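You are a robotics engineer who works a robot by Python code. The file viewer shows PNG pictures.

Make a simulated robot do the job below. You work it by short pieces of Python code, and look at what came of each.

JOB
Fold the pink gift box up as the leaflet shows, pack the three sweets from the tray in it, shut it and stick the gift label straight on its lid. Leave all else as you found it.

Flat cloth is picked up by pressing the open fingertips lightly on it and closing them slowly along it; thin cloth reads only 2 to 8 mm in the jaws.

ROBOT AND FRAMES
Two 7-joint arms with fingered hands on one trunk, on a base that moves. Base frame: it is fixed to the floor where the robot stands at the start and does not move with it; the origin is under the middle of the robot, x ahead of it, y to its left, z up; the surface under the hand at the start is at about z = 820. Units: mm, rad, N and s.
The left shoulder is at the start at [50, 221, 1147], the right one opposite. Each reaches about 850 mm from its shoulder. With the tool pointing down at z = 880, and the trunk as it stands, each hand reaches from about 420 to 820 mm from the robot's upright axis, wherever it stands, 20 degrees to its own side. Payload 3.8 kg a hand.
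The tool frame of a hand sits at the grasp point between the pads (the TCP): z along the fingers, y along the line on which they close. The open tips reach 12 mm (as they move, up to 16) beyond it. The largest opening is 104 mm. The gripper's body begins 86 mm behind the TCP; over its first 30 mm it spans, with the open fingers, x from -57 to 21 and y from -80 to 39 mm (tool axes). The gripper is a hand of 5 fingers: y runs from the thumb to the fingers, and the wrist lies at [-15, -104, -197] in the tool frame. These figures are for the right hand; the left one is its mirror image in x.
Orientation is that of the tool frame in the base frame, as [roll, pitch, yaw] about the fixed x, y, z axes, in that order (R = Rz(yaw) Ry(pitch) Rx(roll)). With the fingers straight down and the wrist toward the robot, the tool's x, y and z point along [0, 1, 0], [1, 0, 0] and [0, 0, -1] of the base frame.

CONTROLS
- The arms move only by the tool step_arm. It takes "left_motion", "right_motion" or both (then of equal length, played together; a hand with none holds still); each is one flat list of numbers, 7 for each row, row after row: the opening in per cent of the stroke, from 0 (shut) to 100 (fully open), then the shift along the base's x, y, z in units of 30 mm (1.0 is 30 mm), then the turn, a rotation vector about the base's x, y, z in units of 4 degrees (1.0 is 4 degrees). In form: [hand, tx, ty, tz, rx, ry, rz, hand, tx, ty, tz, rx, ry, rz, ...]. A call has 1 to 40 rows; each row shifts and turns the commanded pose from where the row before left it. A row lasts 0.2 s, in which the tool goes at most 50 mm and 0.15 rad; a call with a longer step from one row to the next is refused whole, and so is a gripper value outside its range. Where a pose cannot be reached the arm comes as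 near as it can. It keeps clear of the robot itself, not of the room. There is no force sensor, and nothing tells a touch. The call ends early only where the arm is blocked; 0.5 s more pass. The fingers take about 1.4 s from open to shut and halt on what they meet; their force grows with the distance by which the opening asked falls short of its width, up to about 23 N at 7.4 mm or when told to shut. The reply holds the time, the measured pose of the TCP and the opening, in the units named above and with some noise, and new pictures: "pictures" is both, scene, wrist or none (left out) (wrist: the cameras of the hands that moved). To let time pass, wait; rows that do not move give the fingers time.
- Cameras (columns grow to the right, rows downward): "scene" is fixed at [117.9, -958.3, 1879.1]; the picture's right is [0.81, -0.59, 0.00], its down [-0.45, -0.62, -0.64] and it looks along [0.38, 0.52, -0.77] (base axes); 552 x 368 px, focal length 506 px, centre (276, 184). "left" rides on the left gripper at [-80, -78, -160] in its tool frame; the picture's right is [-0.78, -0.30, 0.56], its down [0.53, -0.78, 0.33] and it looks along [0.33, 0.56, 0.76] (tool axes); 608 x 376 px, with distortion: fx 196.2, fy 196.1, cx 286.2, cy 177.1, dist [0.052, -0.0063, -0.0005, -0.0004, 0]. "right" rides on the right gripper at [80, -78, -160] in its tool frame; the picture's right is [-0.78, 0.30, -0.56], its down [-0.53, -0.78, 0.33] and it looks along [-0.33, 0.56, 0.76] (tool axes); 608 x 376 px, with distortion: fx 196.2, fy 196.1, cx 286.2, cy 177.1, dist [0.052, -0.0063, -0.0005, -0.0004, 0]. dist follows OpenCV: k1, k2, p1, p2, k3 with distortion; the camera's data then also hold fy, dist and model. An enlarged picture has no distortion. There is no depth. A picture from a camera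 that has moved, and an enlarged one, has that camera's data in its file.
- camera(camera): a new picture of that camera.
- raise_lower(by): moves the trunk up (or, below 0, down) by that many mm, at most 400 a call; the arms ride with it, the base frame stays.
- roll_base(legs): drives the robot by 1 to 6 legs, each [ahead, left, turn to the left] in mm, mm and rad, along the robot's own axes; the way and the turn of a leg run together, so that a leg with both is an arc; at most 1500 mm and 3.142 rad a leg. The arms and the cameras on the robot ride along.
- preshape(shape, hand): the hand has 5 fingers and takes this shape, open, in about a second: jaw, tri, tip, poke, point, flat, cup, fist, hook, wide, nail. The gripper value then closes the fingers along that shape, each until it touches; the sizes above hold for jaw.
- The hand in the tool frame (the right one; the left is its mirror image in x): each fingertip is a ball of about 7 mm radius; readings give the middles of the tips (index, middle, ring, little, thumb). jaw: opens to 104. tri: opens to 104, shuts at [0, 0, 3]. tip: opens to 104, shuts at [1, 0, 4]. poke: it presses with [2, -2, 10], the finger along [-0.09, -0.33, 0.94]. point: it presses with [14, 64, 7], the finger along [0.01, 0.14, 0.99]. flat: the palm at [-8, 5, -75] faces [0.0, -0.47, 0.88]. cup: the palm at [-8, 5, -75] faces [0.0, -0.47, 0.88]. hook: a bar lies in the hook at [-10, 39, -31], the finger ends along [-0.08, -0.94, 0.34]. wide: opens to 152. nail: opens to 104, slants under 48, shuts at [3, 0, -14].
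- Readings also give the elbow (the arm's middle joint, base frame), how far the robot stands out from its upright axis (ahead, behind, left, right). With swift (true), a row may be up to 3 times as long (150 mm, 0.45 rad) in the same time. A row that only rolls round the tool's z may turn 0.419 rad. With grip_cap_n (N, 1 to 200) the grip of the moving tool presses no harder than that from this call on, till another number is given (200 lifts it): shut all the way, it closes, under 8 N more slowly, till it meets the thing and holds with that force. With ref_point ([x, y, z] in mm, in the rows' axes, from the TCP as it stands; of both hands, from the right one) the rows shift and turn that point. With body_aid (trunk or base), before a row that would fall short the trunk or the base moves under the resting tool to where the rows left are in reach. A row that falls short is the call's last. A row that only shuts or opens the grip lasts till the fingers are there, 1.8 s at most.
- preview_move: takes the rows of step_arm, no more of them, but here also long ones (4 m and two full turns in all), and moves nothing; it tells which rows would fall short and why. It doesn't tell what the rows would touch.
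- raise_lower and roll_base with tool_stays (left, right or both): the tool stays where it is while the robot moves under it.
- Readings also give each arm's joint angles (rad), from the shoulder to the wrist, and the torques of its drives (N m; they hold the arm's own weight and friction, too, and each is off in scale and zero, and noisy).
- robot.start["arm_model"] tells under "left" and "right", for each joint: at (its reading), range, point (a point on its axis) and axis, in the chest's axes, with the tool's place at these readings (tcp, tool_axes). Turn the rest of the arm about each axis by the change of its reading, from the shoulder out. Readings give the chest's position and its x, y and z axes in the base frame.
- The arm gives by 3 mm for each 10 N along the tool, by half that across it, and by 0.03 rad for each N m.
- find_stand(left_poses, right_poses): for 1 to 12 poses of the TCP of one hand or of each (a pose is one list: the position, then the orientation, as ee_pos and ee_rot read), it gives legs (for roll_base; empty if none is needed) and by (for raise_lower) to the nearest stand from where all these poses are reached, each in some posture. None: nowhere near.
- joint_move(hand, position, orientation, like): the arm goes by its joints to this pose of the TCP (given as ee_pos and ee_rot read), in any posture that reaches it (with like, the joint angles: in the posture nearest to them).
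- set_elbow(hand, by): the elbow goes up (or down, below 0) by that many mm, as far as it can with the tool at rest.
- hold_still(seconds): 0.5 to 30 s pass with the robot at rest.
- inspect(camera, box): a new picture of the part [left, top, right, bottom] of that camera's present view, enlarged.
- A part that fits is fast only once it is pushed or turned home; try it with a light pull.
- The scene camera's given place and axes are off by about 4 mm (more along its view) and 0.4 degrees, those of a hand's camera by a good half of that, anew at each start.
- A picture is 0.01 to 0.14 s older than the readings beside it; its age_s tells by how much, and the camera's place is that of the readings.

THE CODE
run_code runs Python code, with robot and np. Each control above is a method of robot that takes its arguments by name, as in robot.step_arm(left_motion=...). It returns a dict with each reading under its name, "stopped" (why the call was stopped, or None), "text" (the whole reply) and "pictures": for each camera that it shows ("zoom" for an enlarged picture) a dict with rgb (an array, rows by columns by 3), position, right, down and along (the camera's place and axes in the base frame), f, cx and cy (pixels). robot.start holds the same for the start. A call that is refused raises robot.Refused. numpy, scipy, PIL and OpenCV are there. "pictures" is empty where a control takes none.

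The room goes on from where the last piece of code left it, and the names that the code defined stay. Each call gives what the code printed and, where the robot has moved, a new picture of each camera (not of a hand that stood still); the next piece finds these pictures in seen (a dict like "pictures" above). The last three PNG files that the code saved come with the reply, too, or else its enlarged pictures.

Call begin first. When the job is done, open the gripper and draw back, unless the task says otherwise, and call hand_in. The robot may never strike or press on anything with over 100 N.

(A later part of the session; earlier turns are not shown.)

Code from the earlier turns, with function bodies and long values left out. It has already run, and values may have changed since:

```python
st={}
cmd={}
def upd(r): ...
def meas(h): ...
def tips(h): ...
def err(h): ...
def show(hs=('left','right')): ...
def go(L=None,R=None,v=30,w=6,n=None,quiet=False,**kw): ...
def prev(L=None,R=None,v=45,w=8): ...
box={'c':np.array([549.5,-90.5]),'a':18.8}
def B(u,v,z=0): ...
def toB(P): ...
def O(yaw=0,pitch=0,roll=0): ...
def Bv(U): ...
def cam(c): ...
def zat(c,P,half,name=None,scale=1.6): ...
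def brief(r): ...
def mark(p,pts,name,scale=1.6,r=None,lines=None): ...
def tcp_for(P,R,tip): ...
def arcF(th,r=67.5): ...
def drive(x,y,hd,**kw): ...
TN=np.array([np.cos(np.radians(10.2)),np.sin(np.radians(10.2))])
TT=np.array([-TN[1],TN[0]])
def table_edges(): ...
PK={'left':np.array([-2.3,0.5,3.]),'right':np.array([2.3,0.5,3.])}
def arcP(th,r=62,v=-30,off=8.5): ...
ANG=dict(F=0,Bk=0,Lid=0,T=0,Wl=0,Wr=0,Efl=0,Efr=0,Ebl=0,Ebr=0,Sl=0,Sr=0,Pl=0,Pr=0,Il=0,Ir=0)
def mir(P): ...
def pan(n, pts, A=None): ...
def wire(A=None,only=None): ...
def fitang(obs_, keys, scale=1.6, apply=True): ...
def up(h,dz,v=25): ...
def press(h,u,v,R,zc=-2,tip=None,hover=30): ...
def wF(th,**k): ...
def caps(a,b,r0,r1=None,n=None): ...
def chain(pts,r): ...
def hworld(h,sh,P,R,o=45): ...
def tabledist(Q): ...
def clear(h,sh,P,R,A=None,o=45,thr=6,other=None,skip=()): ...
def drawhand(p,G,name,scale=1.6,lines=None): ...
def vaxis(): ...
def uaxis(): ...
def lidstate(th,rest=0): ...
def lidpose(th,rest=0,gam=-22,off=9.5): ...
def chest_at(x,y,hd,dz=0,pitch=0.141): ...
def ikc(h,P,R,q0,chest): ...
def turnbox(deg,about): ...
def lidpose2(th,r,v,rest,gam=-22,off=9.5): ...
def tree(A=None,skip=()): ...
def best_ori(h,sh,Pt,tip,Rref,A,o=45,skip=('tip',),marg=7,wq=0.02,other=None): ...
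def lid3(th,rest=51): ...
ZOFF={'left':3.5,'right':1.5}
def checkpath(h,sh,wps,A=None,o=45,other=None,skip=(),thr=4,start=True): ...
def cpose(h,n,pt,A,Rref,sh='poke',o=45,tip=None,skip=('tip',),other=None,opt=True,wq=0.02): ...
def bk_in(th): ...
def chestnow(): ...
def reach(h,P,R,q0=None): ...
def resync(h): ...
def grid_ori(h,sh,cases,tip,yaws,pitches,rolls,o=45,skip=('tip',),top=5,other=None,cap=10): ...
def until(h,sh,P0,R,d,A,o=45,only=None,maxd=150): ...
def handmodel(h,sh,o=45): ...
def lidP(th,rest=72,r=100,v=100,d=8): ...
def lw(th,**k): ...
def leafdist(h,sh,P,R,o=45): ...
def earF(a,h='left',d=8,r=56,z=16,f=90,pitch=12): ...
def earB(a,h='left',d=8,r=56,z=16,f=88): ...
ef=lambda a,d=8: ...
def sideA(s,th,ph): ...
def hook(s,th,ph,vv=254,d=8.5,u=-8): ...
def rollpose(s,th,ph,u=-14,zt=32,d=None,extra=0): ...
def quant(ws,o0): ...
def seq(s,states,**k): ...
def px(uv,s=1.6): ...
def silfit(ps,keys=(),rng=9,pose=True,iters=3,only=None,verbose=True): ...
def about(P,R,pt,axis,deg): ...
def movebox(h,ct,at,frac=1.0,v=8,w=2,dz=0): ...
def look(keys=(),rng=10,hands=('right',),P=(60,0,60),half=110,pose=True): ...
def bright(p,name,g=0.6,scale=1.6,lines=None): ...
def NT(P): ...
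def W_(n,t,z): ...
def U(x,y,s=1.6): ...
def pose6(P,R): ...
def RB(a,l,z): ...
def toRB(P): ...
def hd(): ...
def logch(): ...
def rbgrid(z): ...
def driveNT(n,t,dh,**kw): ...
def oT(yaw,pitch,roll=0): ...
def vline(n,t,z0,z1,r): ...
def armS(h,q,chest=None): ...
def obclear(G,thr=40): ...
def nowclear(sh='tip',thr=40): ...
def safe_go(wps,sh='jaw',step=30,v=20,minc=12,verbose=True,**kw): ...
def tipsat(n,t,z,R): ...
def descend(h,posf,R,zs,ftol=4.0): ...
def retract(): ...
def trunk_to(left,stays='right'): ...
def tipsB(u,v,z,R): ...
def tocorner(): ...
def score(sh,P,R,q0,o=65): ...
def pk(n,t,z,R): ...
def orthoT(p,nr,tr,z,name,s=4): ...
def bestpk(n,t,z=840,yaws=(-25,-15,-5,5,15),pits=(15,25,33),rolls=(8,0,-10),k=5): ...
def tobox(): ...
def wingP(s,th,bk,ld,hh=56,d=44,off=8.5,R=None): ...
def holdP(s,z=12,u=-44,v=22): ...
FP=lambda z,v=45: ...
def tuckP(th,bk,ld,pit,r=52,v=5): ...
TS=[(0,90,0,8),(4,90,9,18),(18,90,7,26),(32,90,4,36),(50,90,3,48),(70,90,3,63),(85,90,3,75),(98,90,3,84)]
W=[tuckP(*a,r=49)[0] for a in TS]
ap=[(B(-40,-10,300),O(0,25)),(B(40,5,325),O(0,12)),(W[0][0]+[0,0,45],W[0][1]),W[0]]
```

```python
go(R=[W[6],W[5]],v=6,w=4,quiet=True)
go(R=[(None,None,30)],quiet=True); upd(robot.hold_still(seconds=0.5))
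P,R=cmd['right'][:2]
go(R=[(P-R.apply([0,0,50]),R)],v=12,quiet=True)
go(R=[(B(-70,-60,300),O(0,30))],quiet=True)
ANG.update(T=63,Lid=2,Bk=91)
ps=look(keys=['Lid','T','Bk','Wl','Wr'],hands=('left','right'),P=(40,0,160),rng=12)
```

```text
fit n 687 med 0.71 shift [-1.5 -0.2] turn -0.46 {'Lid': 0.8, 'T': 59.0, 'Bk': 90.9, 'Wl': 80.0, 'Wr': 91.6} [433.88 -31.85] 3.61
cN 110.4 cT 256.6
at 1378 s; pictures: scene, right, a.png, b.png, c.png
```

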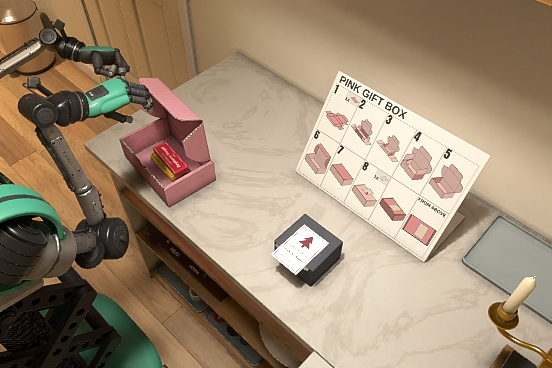

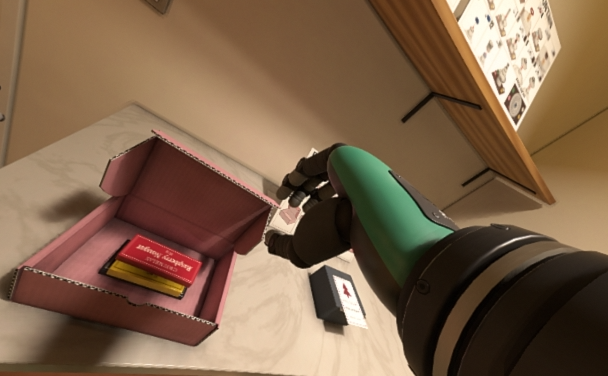

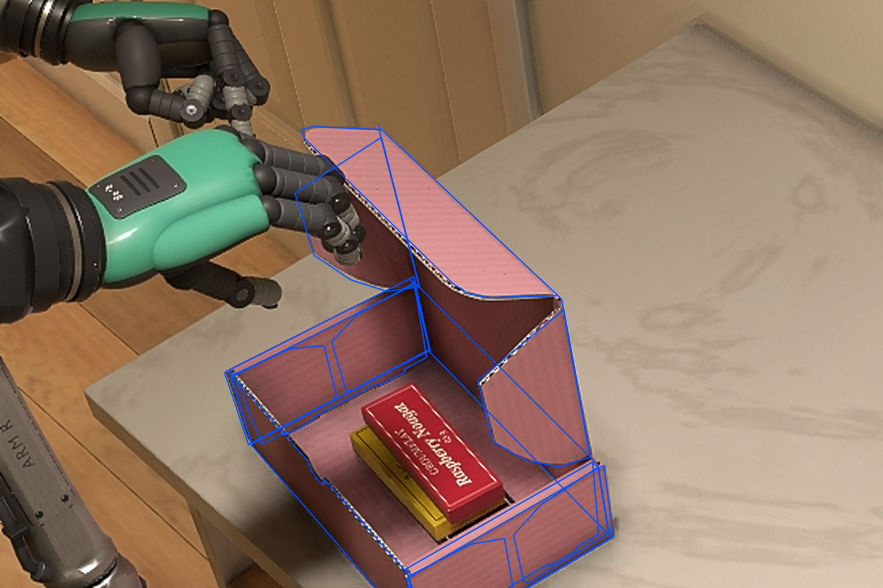

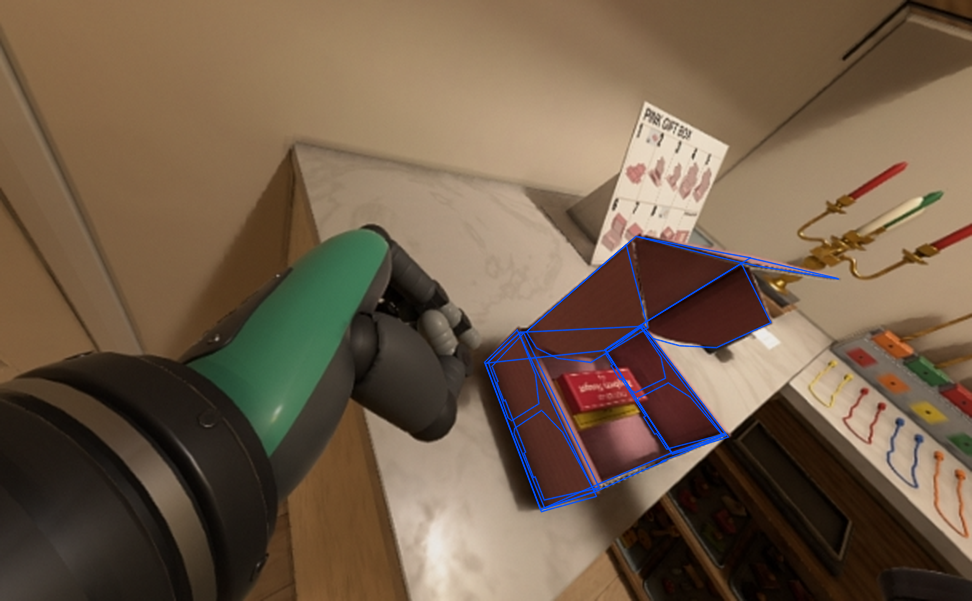

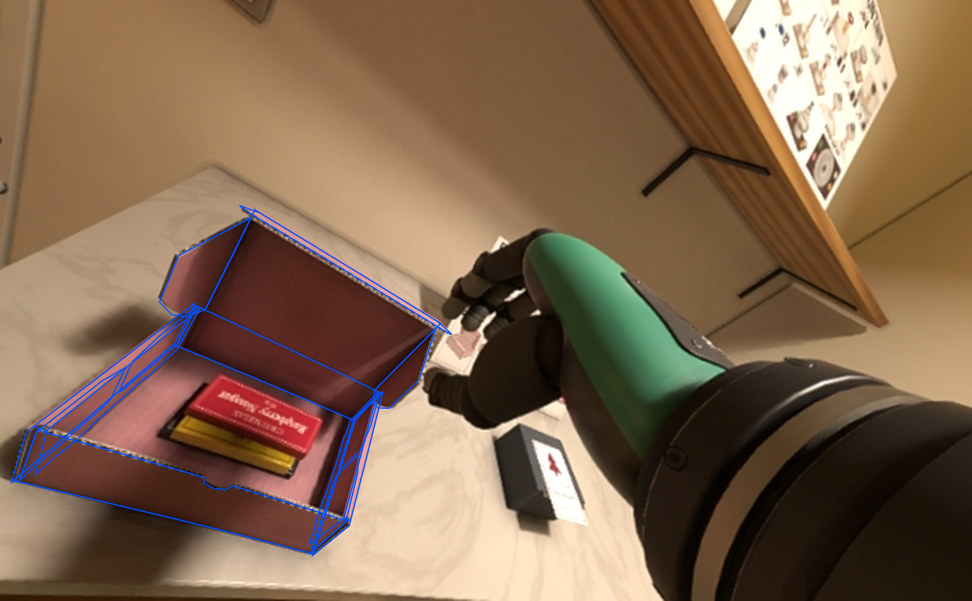

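```python
ANG.update(Wl=80,Wr=89,T=60,Bk=90.5,Lid=1)
def lidF(al,pit,o=85,a=20,v=12,th=None):
    A={'Bk':90.5,'Lid':al}
    if th is not None: A['T']=th
    R=O(0,pit); w=o*1.04/2+7
    return (tcp_for(Bv(pan('Lid',(290-a,v,-8.5),A))+[0,0,ZOFF['right']],R,np.array([0,w,3.5])),R,o),A
LS=[(1,-4),(10,-3),(20,-2),(35,0),(50,2),(58,4)]
for a in LS:
    (P,R,o),A=lidF(*a); print(a,toB(P),clear('right','jaw',P-[0,0,ZOFF['right']],R,A,o=o,thr=5),reach('right',P,R)[1],'tuck tip',pan('T',(357,0),A))
W=[lidF(*a)[0] for a in LS]
ap=[(B(0,0,320),O(0,10),85),(W[0][0]+uaxis()*8+[0,0,70],W[0][1],85),(W[0][0]+uaxis()*8,W[0][1],85)]
checkpath('right','jaw',ap,o=85); prev(R=ap+W)
```

```text
(1, -4) [ 27.28  12.   207.74] ['index:T -4', 'tip:T -3'] 16.6 tuck tip [ 10.21   0.   249.42]
(10, -3) [  7.59  12.   206.14] ['index:T -2', 'tip:T -1'] 21.0 tuck tip [-16.62   0.   237.44]
(20, -2) [-13.81  12.   200.87] ['index:T 1', 'tip:Lid 1'] 23.3 tuck tip [-43.81   0.   219.4 ]
(35, 0) [-43.71  12.   185.79] ['index:T 5', 'tip:Lid 1'] 19.2 tuck tip [-77.73   0.   184.22]
(50, 2) [-69.08  12.   163.46] ['tip:Lid 1'] 8.3 tuck tip [-101.39    0.    141.45]
(58, 4) [-80.16  12.   148.22] ['tip:Lid 1'] 0.0 tuck tip [-109.22    0.    116.53]
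path right {(2, 'index:T'): 4.0}
right hand would fall short: row 1, 2, 3, 4, 5, 10, 11, 12, 13 (row 1: the arm would meet the robot's body; short by 13.0 mm and 0.052 rad; another posture of the arm reaches the last pose; with body_aid the robot looks for a place from which the rows are in reach)
right fingertips at the last pose, as now bent (base frame): [[374.0, -17.0, 963.0], [375.0, -34.0, 963.0], [376.0, -51.0, 967.0], [378.0, -66.0, 980.0], [328.0, -26.0, 961.0]]
at 1378 s; pictures: scene
```

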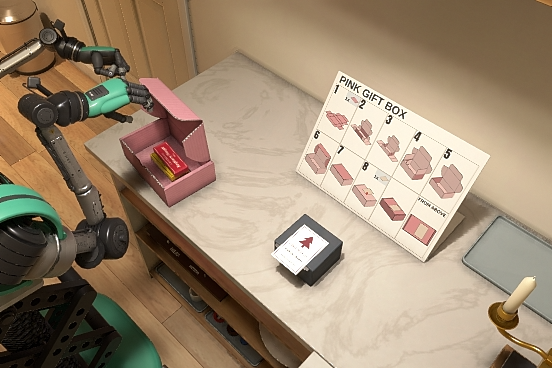

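```python
driveNT(-110,-60,-18,tool_stays='both')
print(NT(st['right_elbow']),st['right_joint angles'],NT(st['left_elbow']),st['left_joint angles'])
r=upd(robot.set_elbow(hand='right',by=150)); brief(r); print(NT(st['right_elbow']),st['right_joint angles']); show()
prev(R=ap+W)
```

```text
['clock: 1382.5', 'trunk travel left (down, up): [-231.0, 226.0]', 'robot x, y, heading: [-97.3, -80.5, -0.102]', 'chest position: [-88.9, -79.2, 1158.4]', 'cut short: leg 2']
at [-110.  -62.] -15.9 stopped None
[  62. -231.  932.] [0.686, -0.293, -0.641, 2.26, -0.436, -1.782, 0.237] [  72.  387. 1016.] [-0.052, 1.051, 0.293, 1.745, 1.97, -0.867, 0.279]
['clock: 1384.8', 'trunk travel left (down, up): [-231.0, 226.0]', 'robot x, y, heading: [-97.3, -80.5, -0.1]', 'chest position: [-87.2, -77.9, 1158.9]']
[ 111. -441. 1078.] [1.388, 0.377, -1.044, 2.26, 0.346, -1.822, 1.131]
left pos [442.4 207.4 970.1] err [-0.75 -5.34  0.87] rot err [ 0.01 -0.12 -0.44] w 0.2
right pos [ 368.   -95.9 1118.7] err [-1.54 -0.54  0.7 ] rot err [-0.06  0.11 -0.33] w 32.4
every row is in reach
right fingertips at the last pose, as now bent (base frame): [[374.0, -19.0, 964.0], [375.0, -36.0, 964.0], [375.0, -53.0, 969.0], [377.0, -68.0, 981.0], [327.0, -28.0, 962.0]]
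at 1385 s; pictures: scene
```

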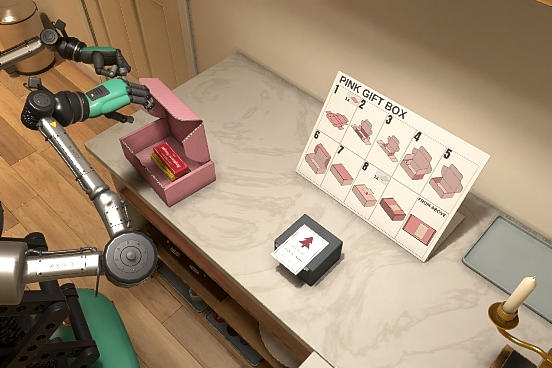

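```python
resync('left')
go(R=[(None,None,85)],quiet=True)
go(R=ap,quiet=True); show(['right'])
go(R=[lidF(*a)[0] for a in [(1,-4),(10,-3),(18,-2),(25,-1)]],v=7,w=3)
ANG.update(Lid=26,Wl=84)
ps=look(keys=['Lid','T','Bk'],hands=('left','right'),P=(30,0,120),rng=12)
zat('left',B(40,108,75),70,'c.png')
```

```text
right pos [ 464.9  -19.9 1026.4] err [-3.43 -2.25  0.66] rot err [-0.13  0.21 -0.28] w 88.5
right pos [ 407.8  -22.6 1015.7] err [-1.18 -1.21  1.28] rot err [-0.17 -0.12 -0.33] w 90.2
fit n 267 med 1.0 shift [0.2 0. ] turn 0.36 {'Lid': 20.1, 'T': 57.8, 'Bk': 94.4} [433.92 -31.1 ] 5.25
cN 110.6 cT 255.8
at 1392 s; pictures: scene, right, a.png, b.png, c.png
```

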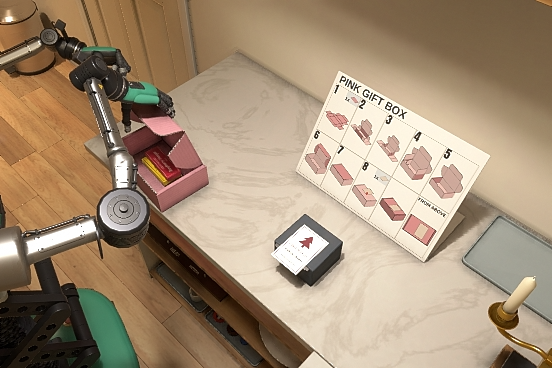

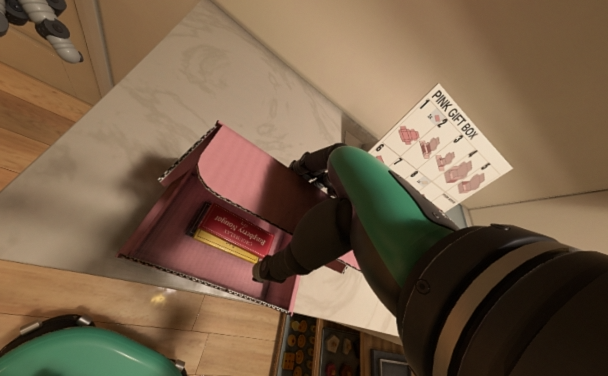

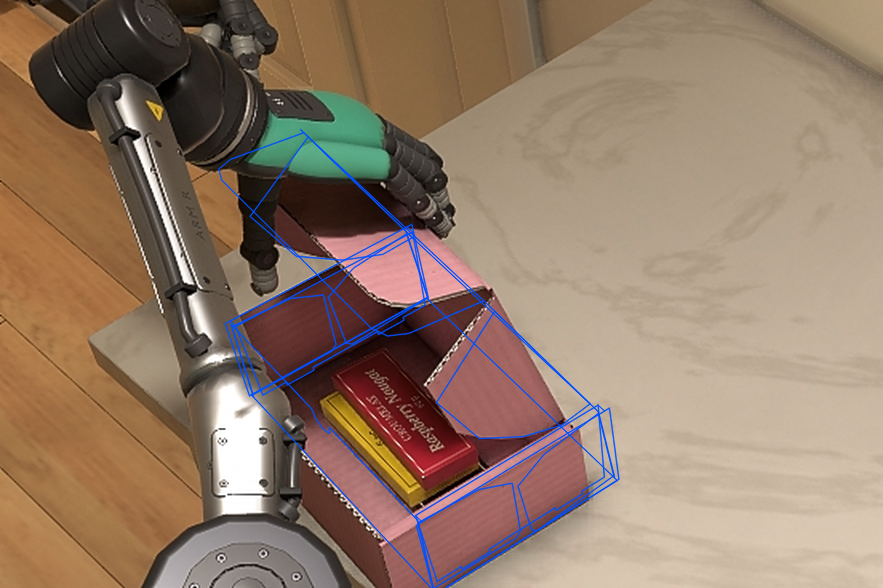

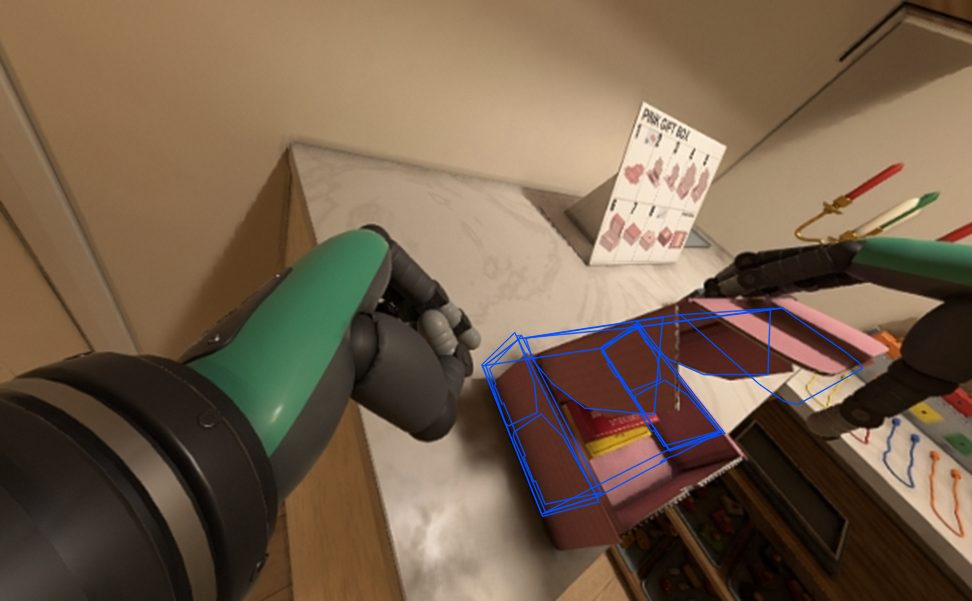

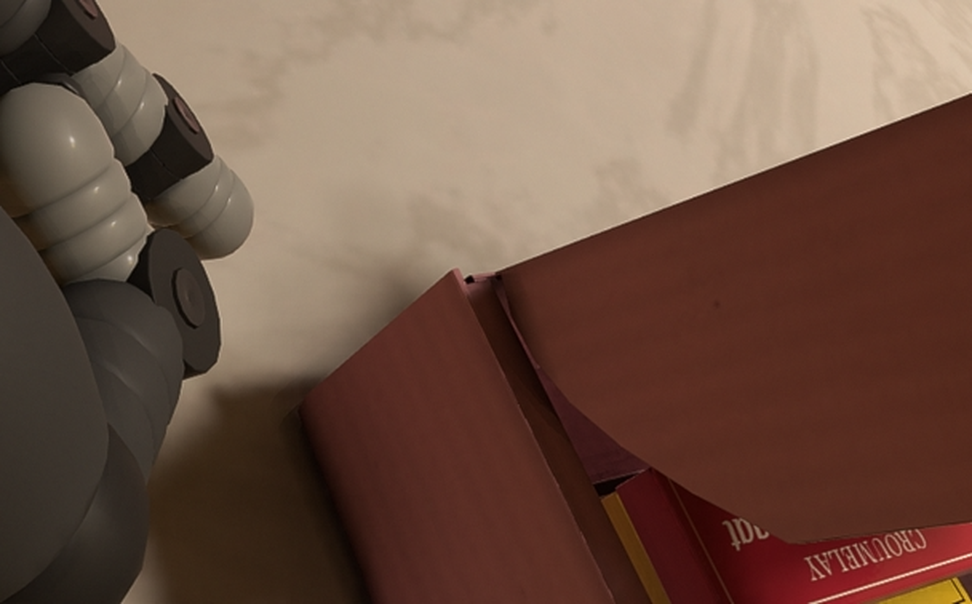

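```python
box['c']=box['c']-uaxis()[:2]*21; ANG.update(Lid=16,Bk=90.5,T=60,Wl=81)
ps=look(keys=['Lid','T','Wl','Wr'],hands=('left','right'),P=(30,0,120),rng=12)
Rh=O(-68,48)
def stripP(z,u=-63,v=114): return tcp_for(B(u,v,z),Rh,PK['left']),Rh
for al,th in [(16,60),(35,60),(50,60),(62,80),(64,104),(75,100),(90,90)]:
    print(al,th,clear('left','poke',*stripP(82),{'Lid':al,'T':th,'Wl':82 if al<20 else 87},thr=6,skip=()))
wl=[(stripP(130,-40,200)[0],O(-45,25,-25)),stripP(120),stripP(95)]
checkpath('left','poke',wl,other=hworld('right','jaw',*meas('right'),85)); prev(L=wl+[stripP(80)])
```

```text
fit n 534 med 1.1 shift [-1.3  0.3] turn -0.1 {'Lid': 14.3, 'T': 57.1, 'Wl': 81.3, 'Wr': 133.9} [410.31 -33.3 ] 5.24
cN 86.9 cT 253.8
16 60 ['tip:Pl 0']
35 60 ['tip:Pl 0', 'curl:Wl 5']
50 60 ['tip:Pl 0']
62 80 ['tip:Wl -0']
64 104 ['tip:Wl 0']
75 100 ['tip:Pl 0']
90 90 ['tip:Pl 0']
path left clear
every row is in reach
left fingertips at the last pose, as now bent (base frame): [[339.0, 75.0, 898.0], [330.0, 116.0, 929.0], [341.0, 131.0, 931.0], [349.0, 142.0, 935.0], [319.0, 105.0, 925.0]]
at 1392 s; pictures: scene, a.png, b.png, c.png
```

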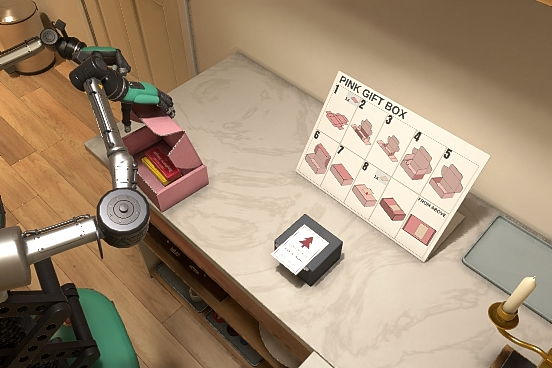

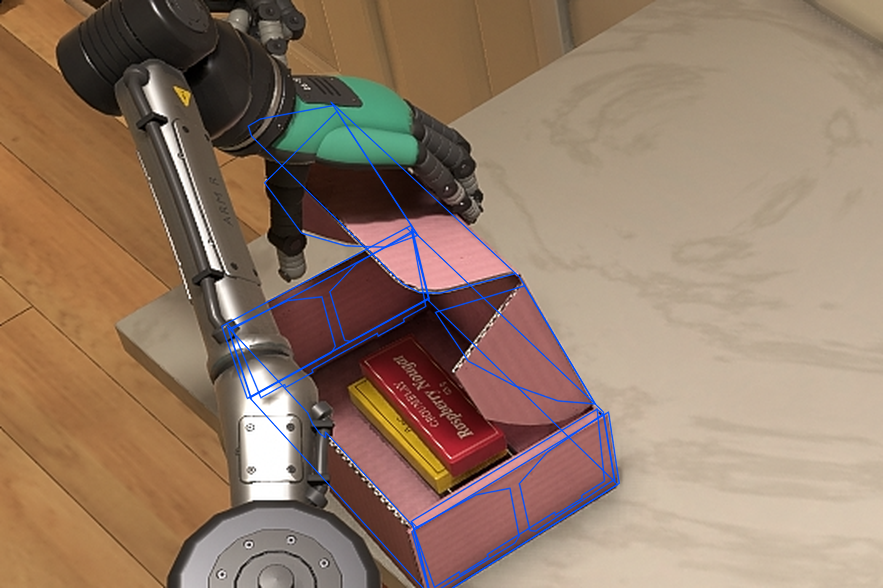

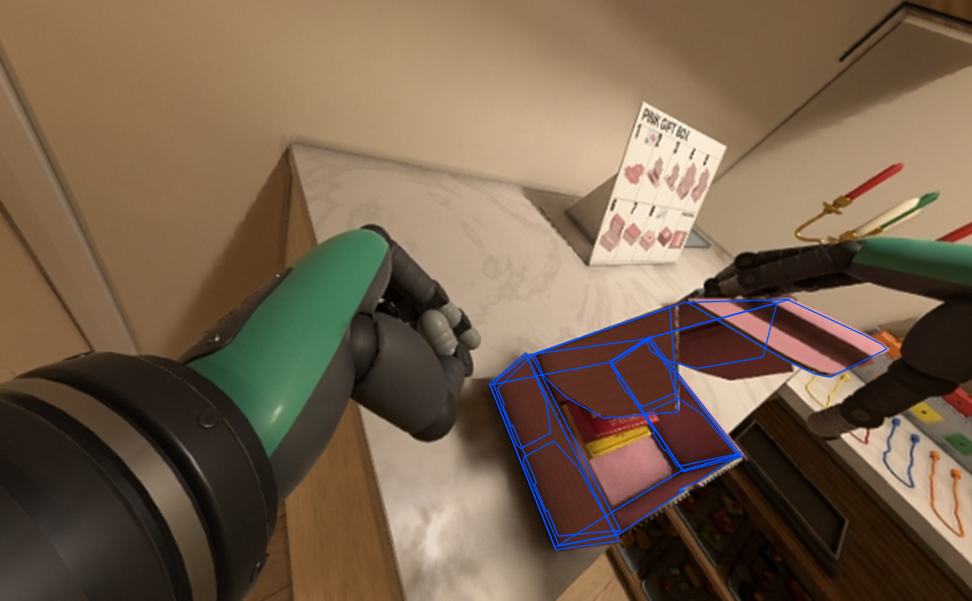

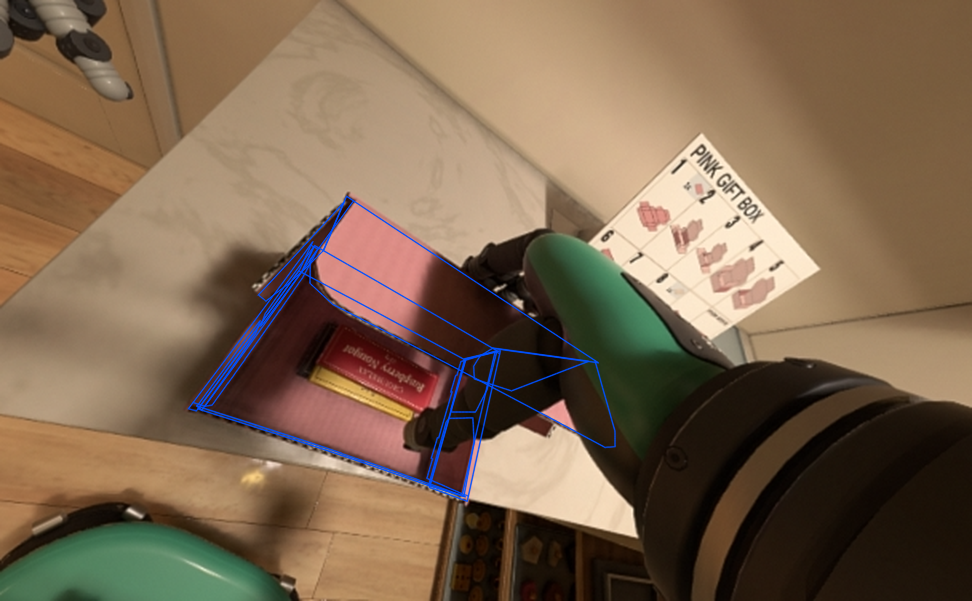

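```python
ANG.update(Wr=88,T=59,Lid=14.5)
def stripP(z,u=-65,v=114): return tcp_for(B(u,v,z),Rh,PK['left']),Rh
go(L=[wl[0],stripP(120),stripP(97)],quiet=True); print(err('left')[0],toB(tips('left')[0]))
mark(zat('left',B(-65,113,78),70),[B(-65,113,74.5)],'a.png',lines=wire(only=['Pl','F','Sl']))
mark(zat('right',B(-65,113,78),70),[B(-65,113,74.5)],'b.png',lines=wire(only=['Pl','F','Sl']))
```

```text
[ 0.56  0.28 -1.44] [-63.54 113.96  95.61]
at 1396 s; pictures: scene, left, a.png, b.png
```

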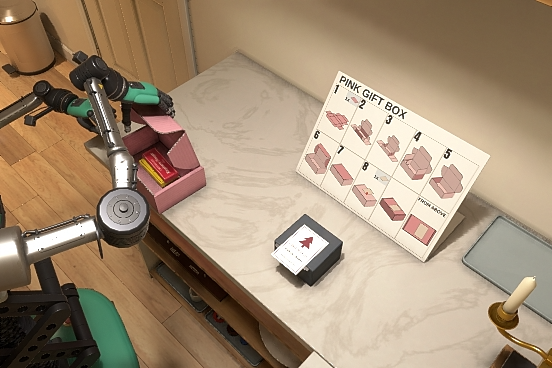

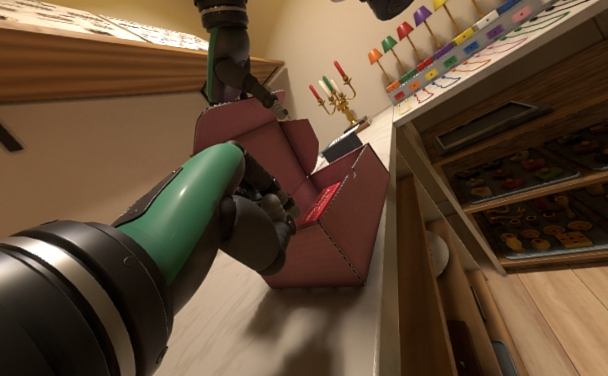

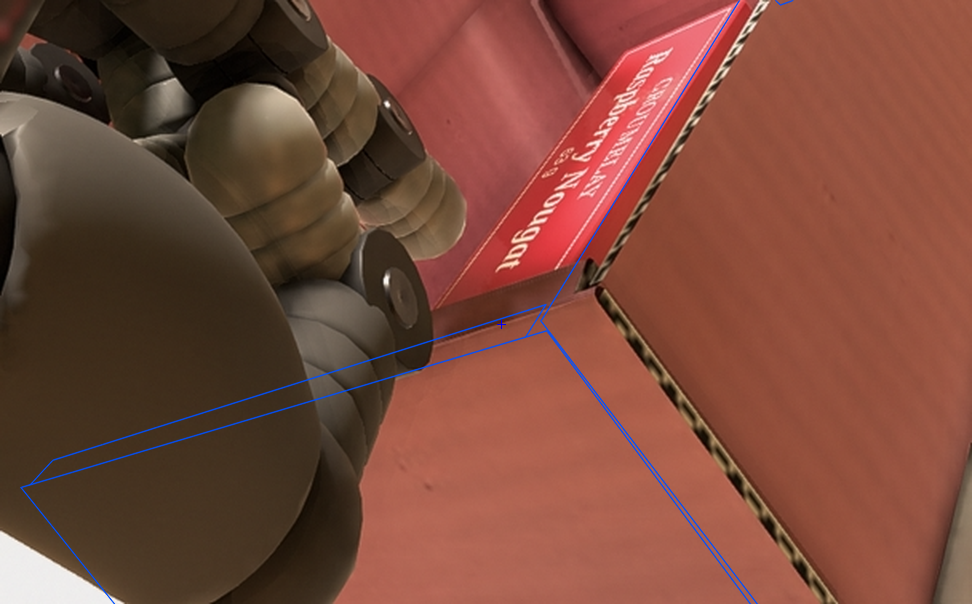

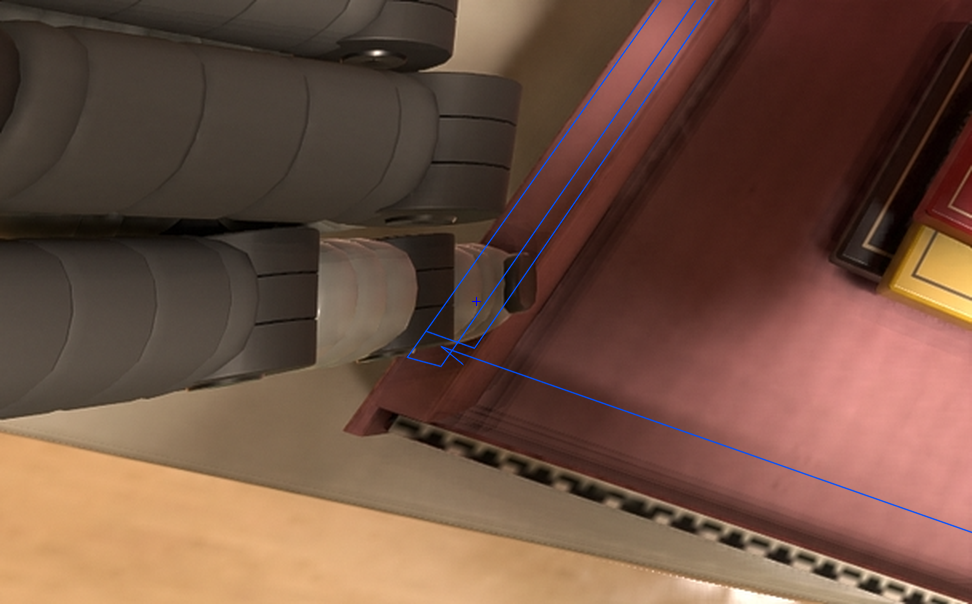

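```python
box['c']=box['c']-uaxis()[:2]*14; ANG.update(Lid=8)
ps=look(keys=['Lid','T'],hands=('left','right'),P=(30,0,100),rng=10)
print(toB(tips('left')[0]),toB(tips('right')[0]))
```

```text
fit n 519 med 0.61 shift [0.2 0.2] turn 0.28 {'Lid': 9.9, 'T': 59.6} [401.28 -35.01] 5.16
cN 77.7 cT 253.9
[-54.56 114.75  95.61] [ 59.81  16.36 192.62]
at 1396 s; pictures: a.png, b.png, c.png
```

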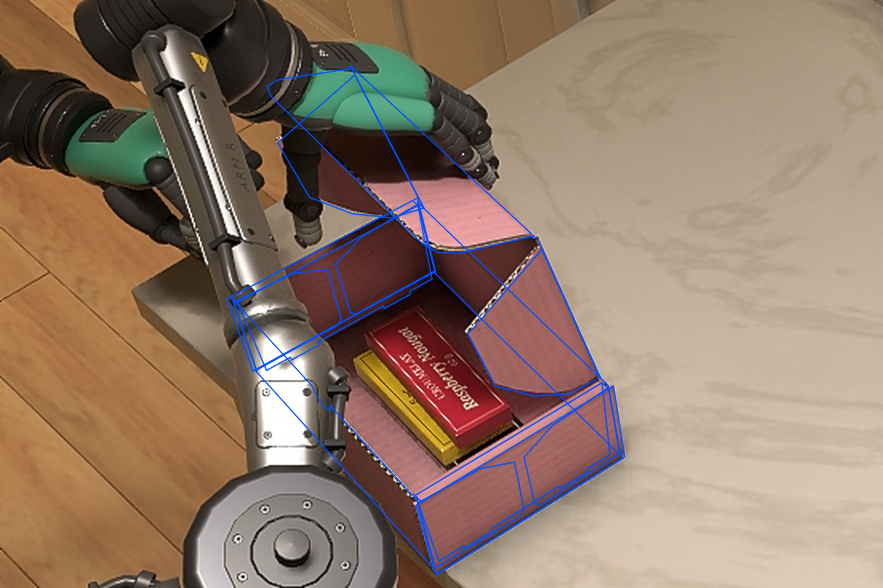

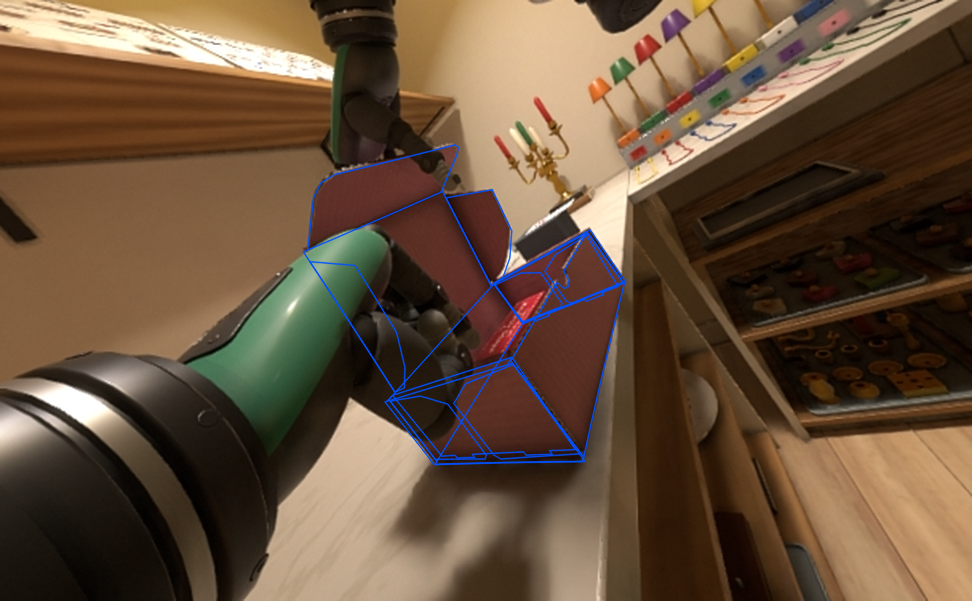

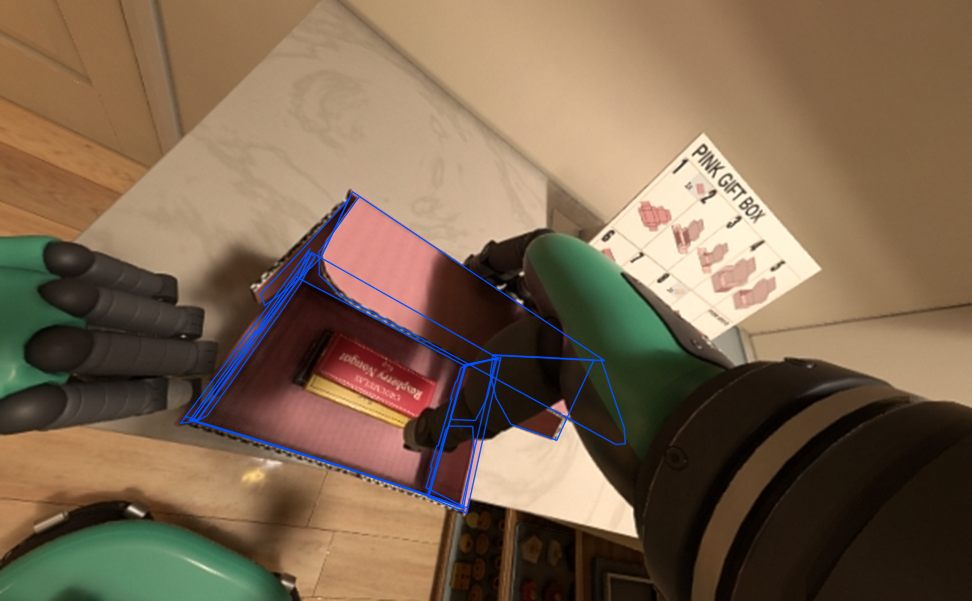

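```python
go(R=[(cmd['right'][0]+uaxis()*32+[0,0,8],O(0,-4)),(cmd['right'][0]+uaxis()*36+[0,0,95],O(0,0))],v=20,quiet=True)
ANG.update(Lid=3)
ps=look(keys=['Lid','T'],hands=('left','right'),P=(30,0,100),rng=10)
Rq=O(-50,35); fp=lambda u,v,z:(tcp_for(B(u,v,z),Rq,PK['left']),Rq)
wl=[stripP(115,-100,125),fp(-110,40,95),fp(-100,-4,40),fp(-86,-4,36)]
checkpath('left','poke',wl,other=hworld('right','jaw',*cmd['right'][:2],85),skip=('tip',)); prev(L=wl+[fp(-32,-4,36)])
```

```text
fit n 534 med 0.67 shift [-1.   0.1] turn 0.31 {'Lid': 1.7, 'T': 60.2} [400.44 -34.64] 4.97
cN 77.0 cT 253.4
path left {(2, 'curl:F'): 1.0, (3, 'curl:F'): -7.0}
left hand would fall short: row 5 (row 5: joint 4 at its end (1 is at the shoulder); short by 31.0 mm and 0.122 rad; another posture of the arm reaches the last pose; with body_aid the robot looks for a place from which the rows are in reach)
left fingertips at the last pose, as now bent (base frame): [[371.0, -41.0, 854.0], [356.0, -10.0, 893.0], [361.0, 7.0, 897.0], [367.0, 19.0, 902.0], [348.0, -23.0, 888.0]]
at 1398 s; pictures: scene, right, a.png, b.png, c.png
```

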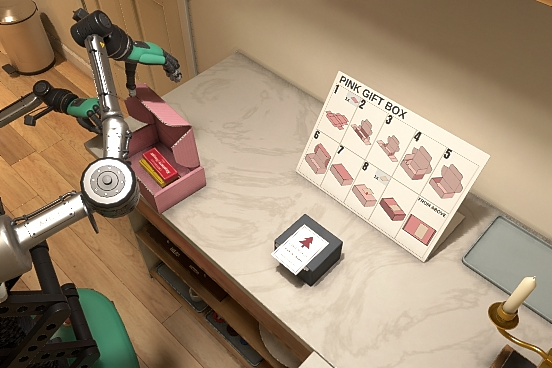

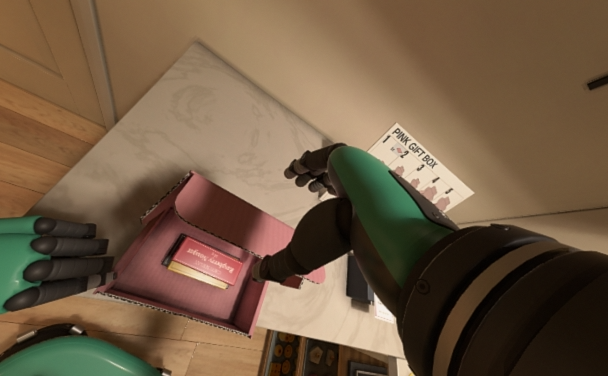

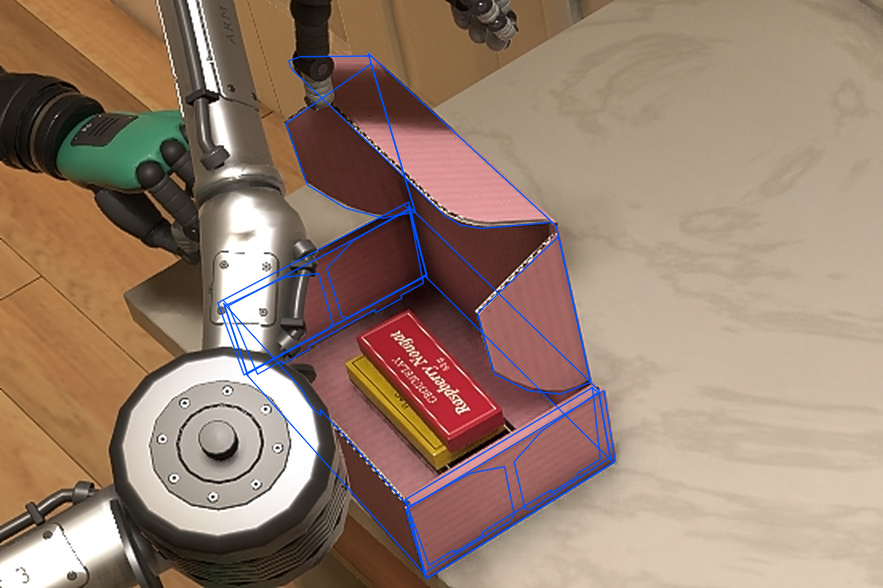

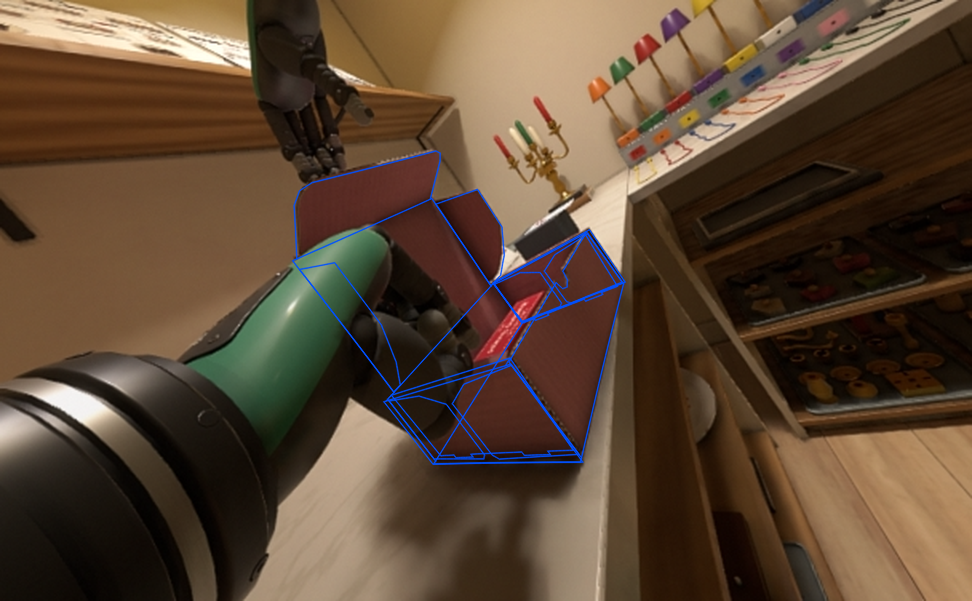

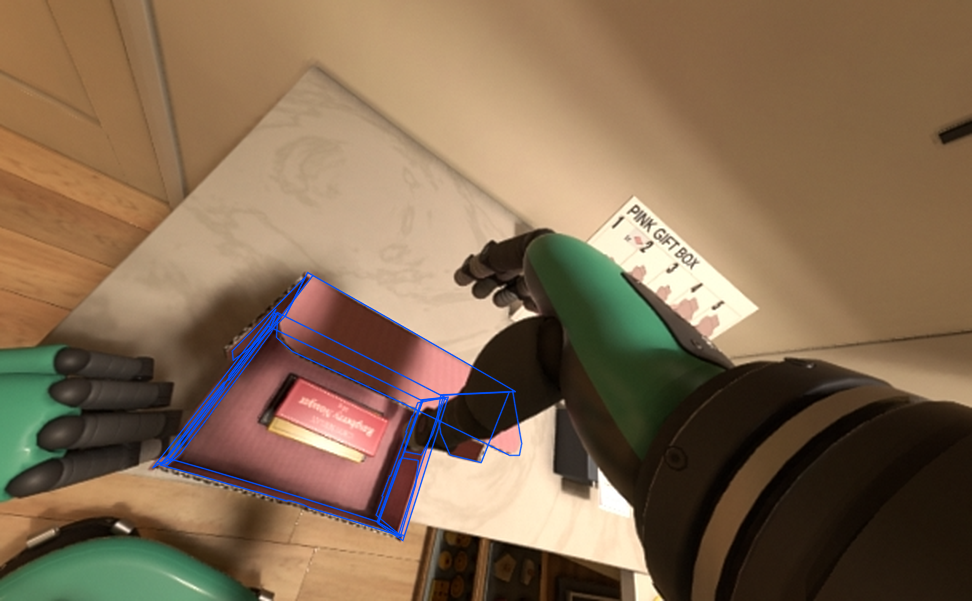

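```python
go(L=[stripP(120,-65,150)],quiet=True)
Rf=O(0,0); FP=lambda z,v=-30:(tcp_for(B(-73.5,v,z),Rf,[0,0,3.5]),Rf)
wr=[(B(-40,-20,310),O(0,5),60),(B(-70,-30,220),Rf,26),FP(110)+(26,),FP(46)+(26,)]
checkpath('right','jaw',wr,o=40,skip=('tip','ttip'),other=hworld('left','poke',*cmd['left'][:2])); prev(R=wr)
```

```text
path right clear
every row is in reach
right fingertips at the last pose, as now bent (base frame): [[379.0, -63.0, 864.0], [380.0, -80.0, 864.0], [382.0, -97.0, 868.0], [383.0, -111.0, 884.0], [275.0, -77.0, 865.0]]
at 1399 s; pictures: scene, left
```

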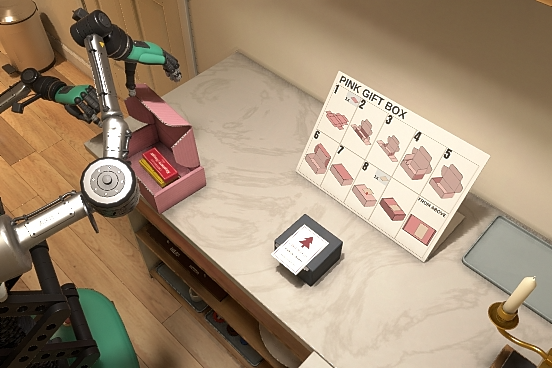

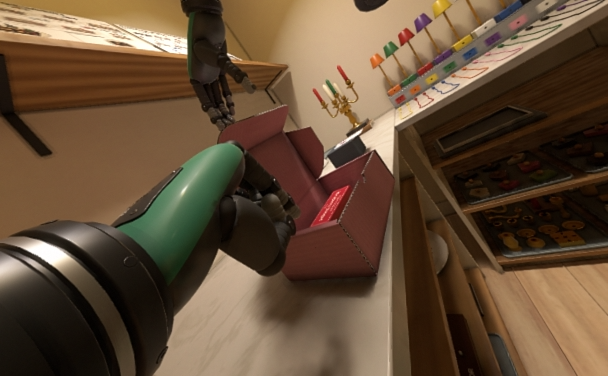

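```python
go(R=wr[:3],quiet=True); upd(robot.hold_still(seconds=0.5)); go(R=wr[3:],v=15,quiet=True)
go(R=[(None,None,0)],quiet=True,grip_cap_n=12); upd(robot.hold_still(seconds=0.5))
movebox('right',TN[:2]*(311+135)+TT[:2]*(148.4-254),7.0,v=8)
go(R=[(None,None,24)],quiet=True); up('right',90,v=15)
go(R=[(B(-75,-10,240),O(0,4),50),(B(-50,0,320),O(0,4),85)],quiet=True)
ps=look(keys=['Lid','T'],hands=('left','right'),P=(30,0,100),rng=12)
```

```text
right pos [384.7 -67.5 868.4] err [-3.66 -3.81  0.9 ] rot err [-0.12  0.08 -0.34] w 0.1
fit n 648 med 0.64 shift [-0.3 -0. ] turn -0.03 {'Lid': 1.3, 'T': 60.3} [457.68 -30.05] 2.85
cN 134.1 cT 259.0
at 1413 s; pictures: scene, right, a.png, b.png, c.png
```

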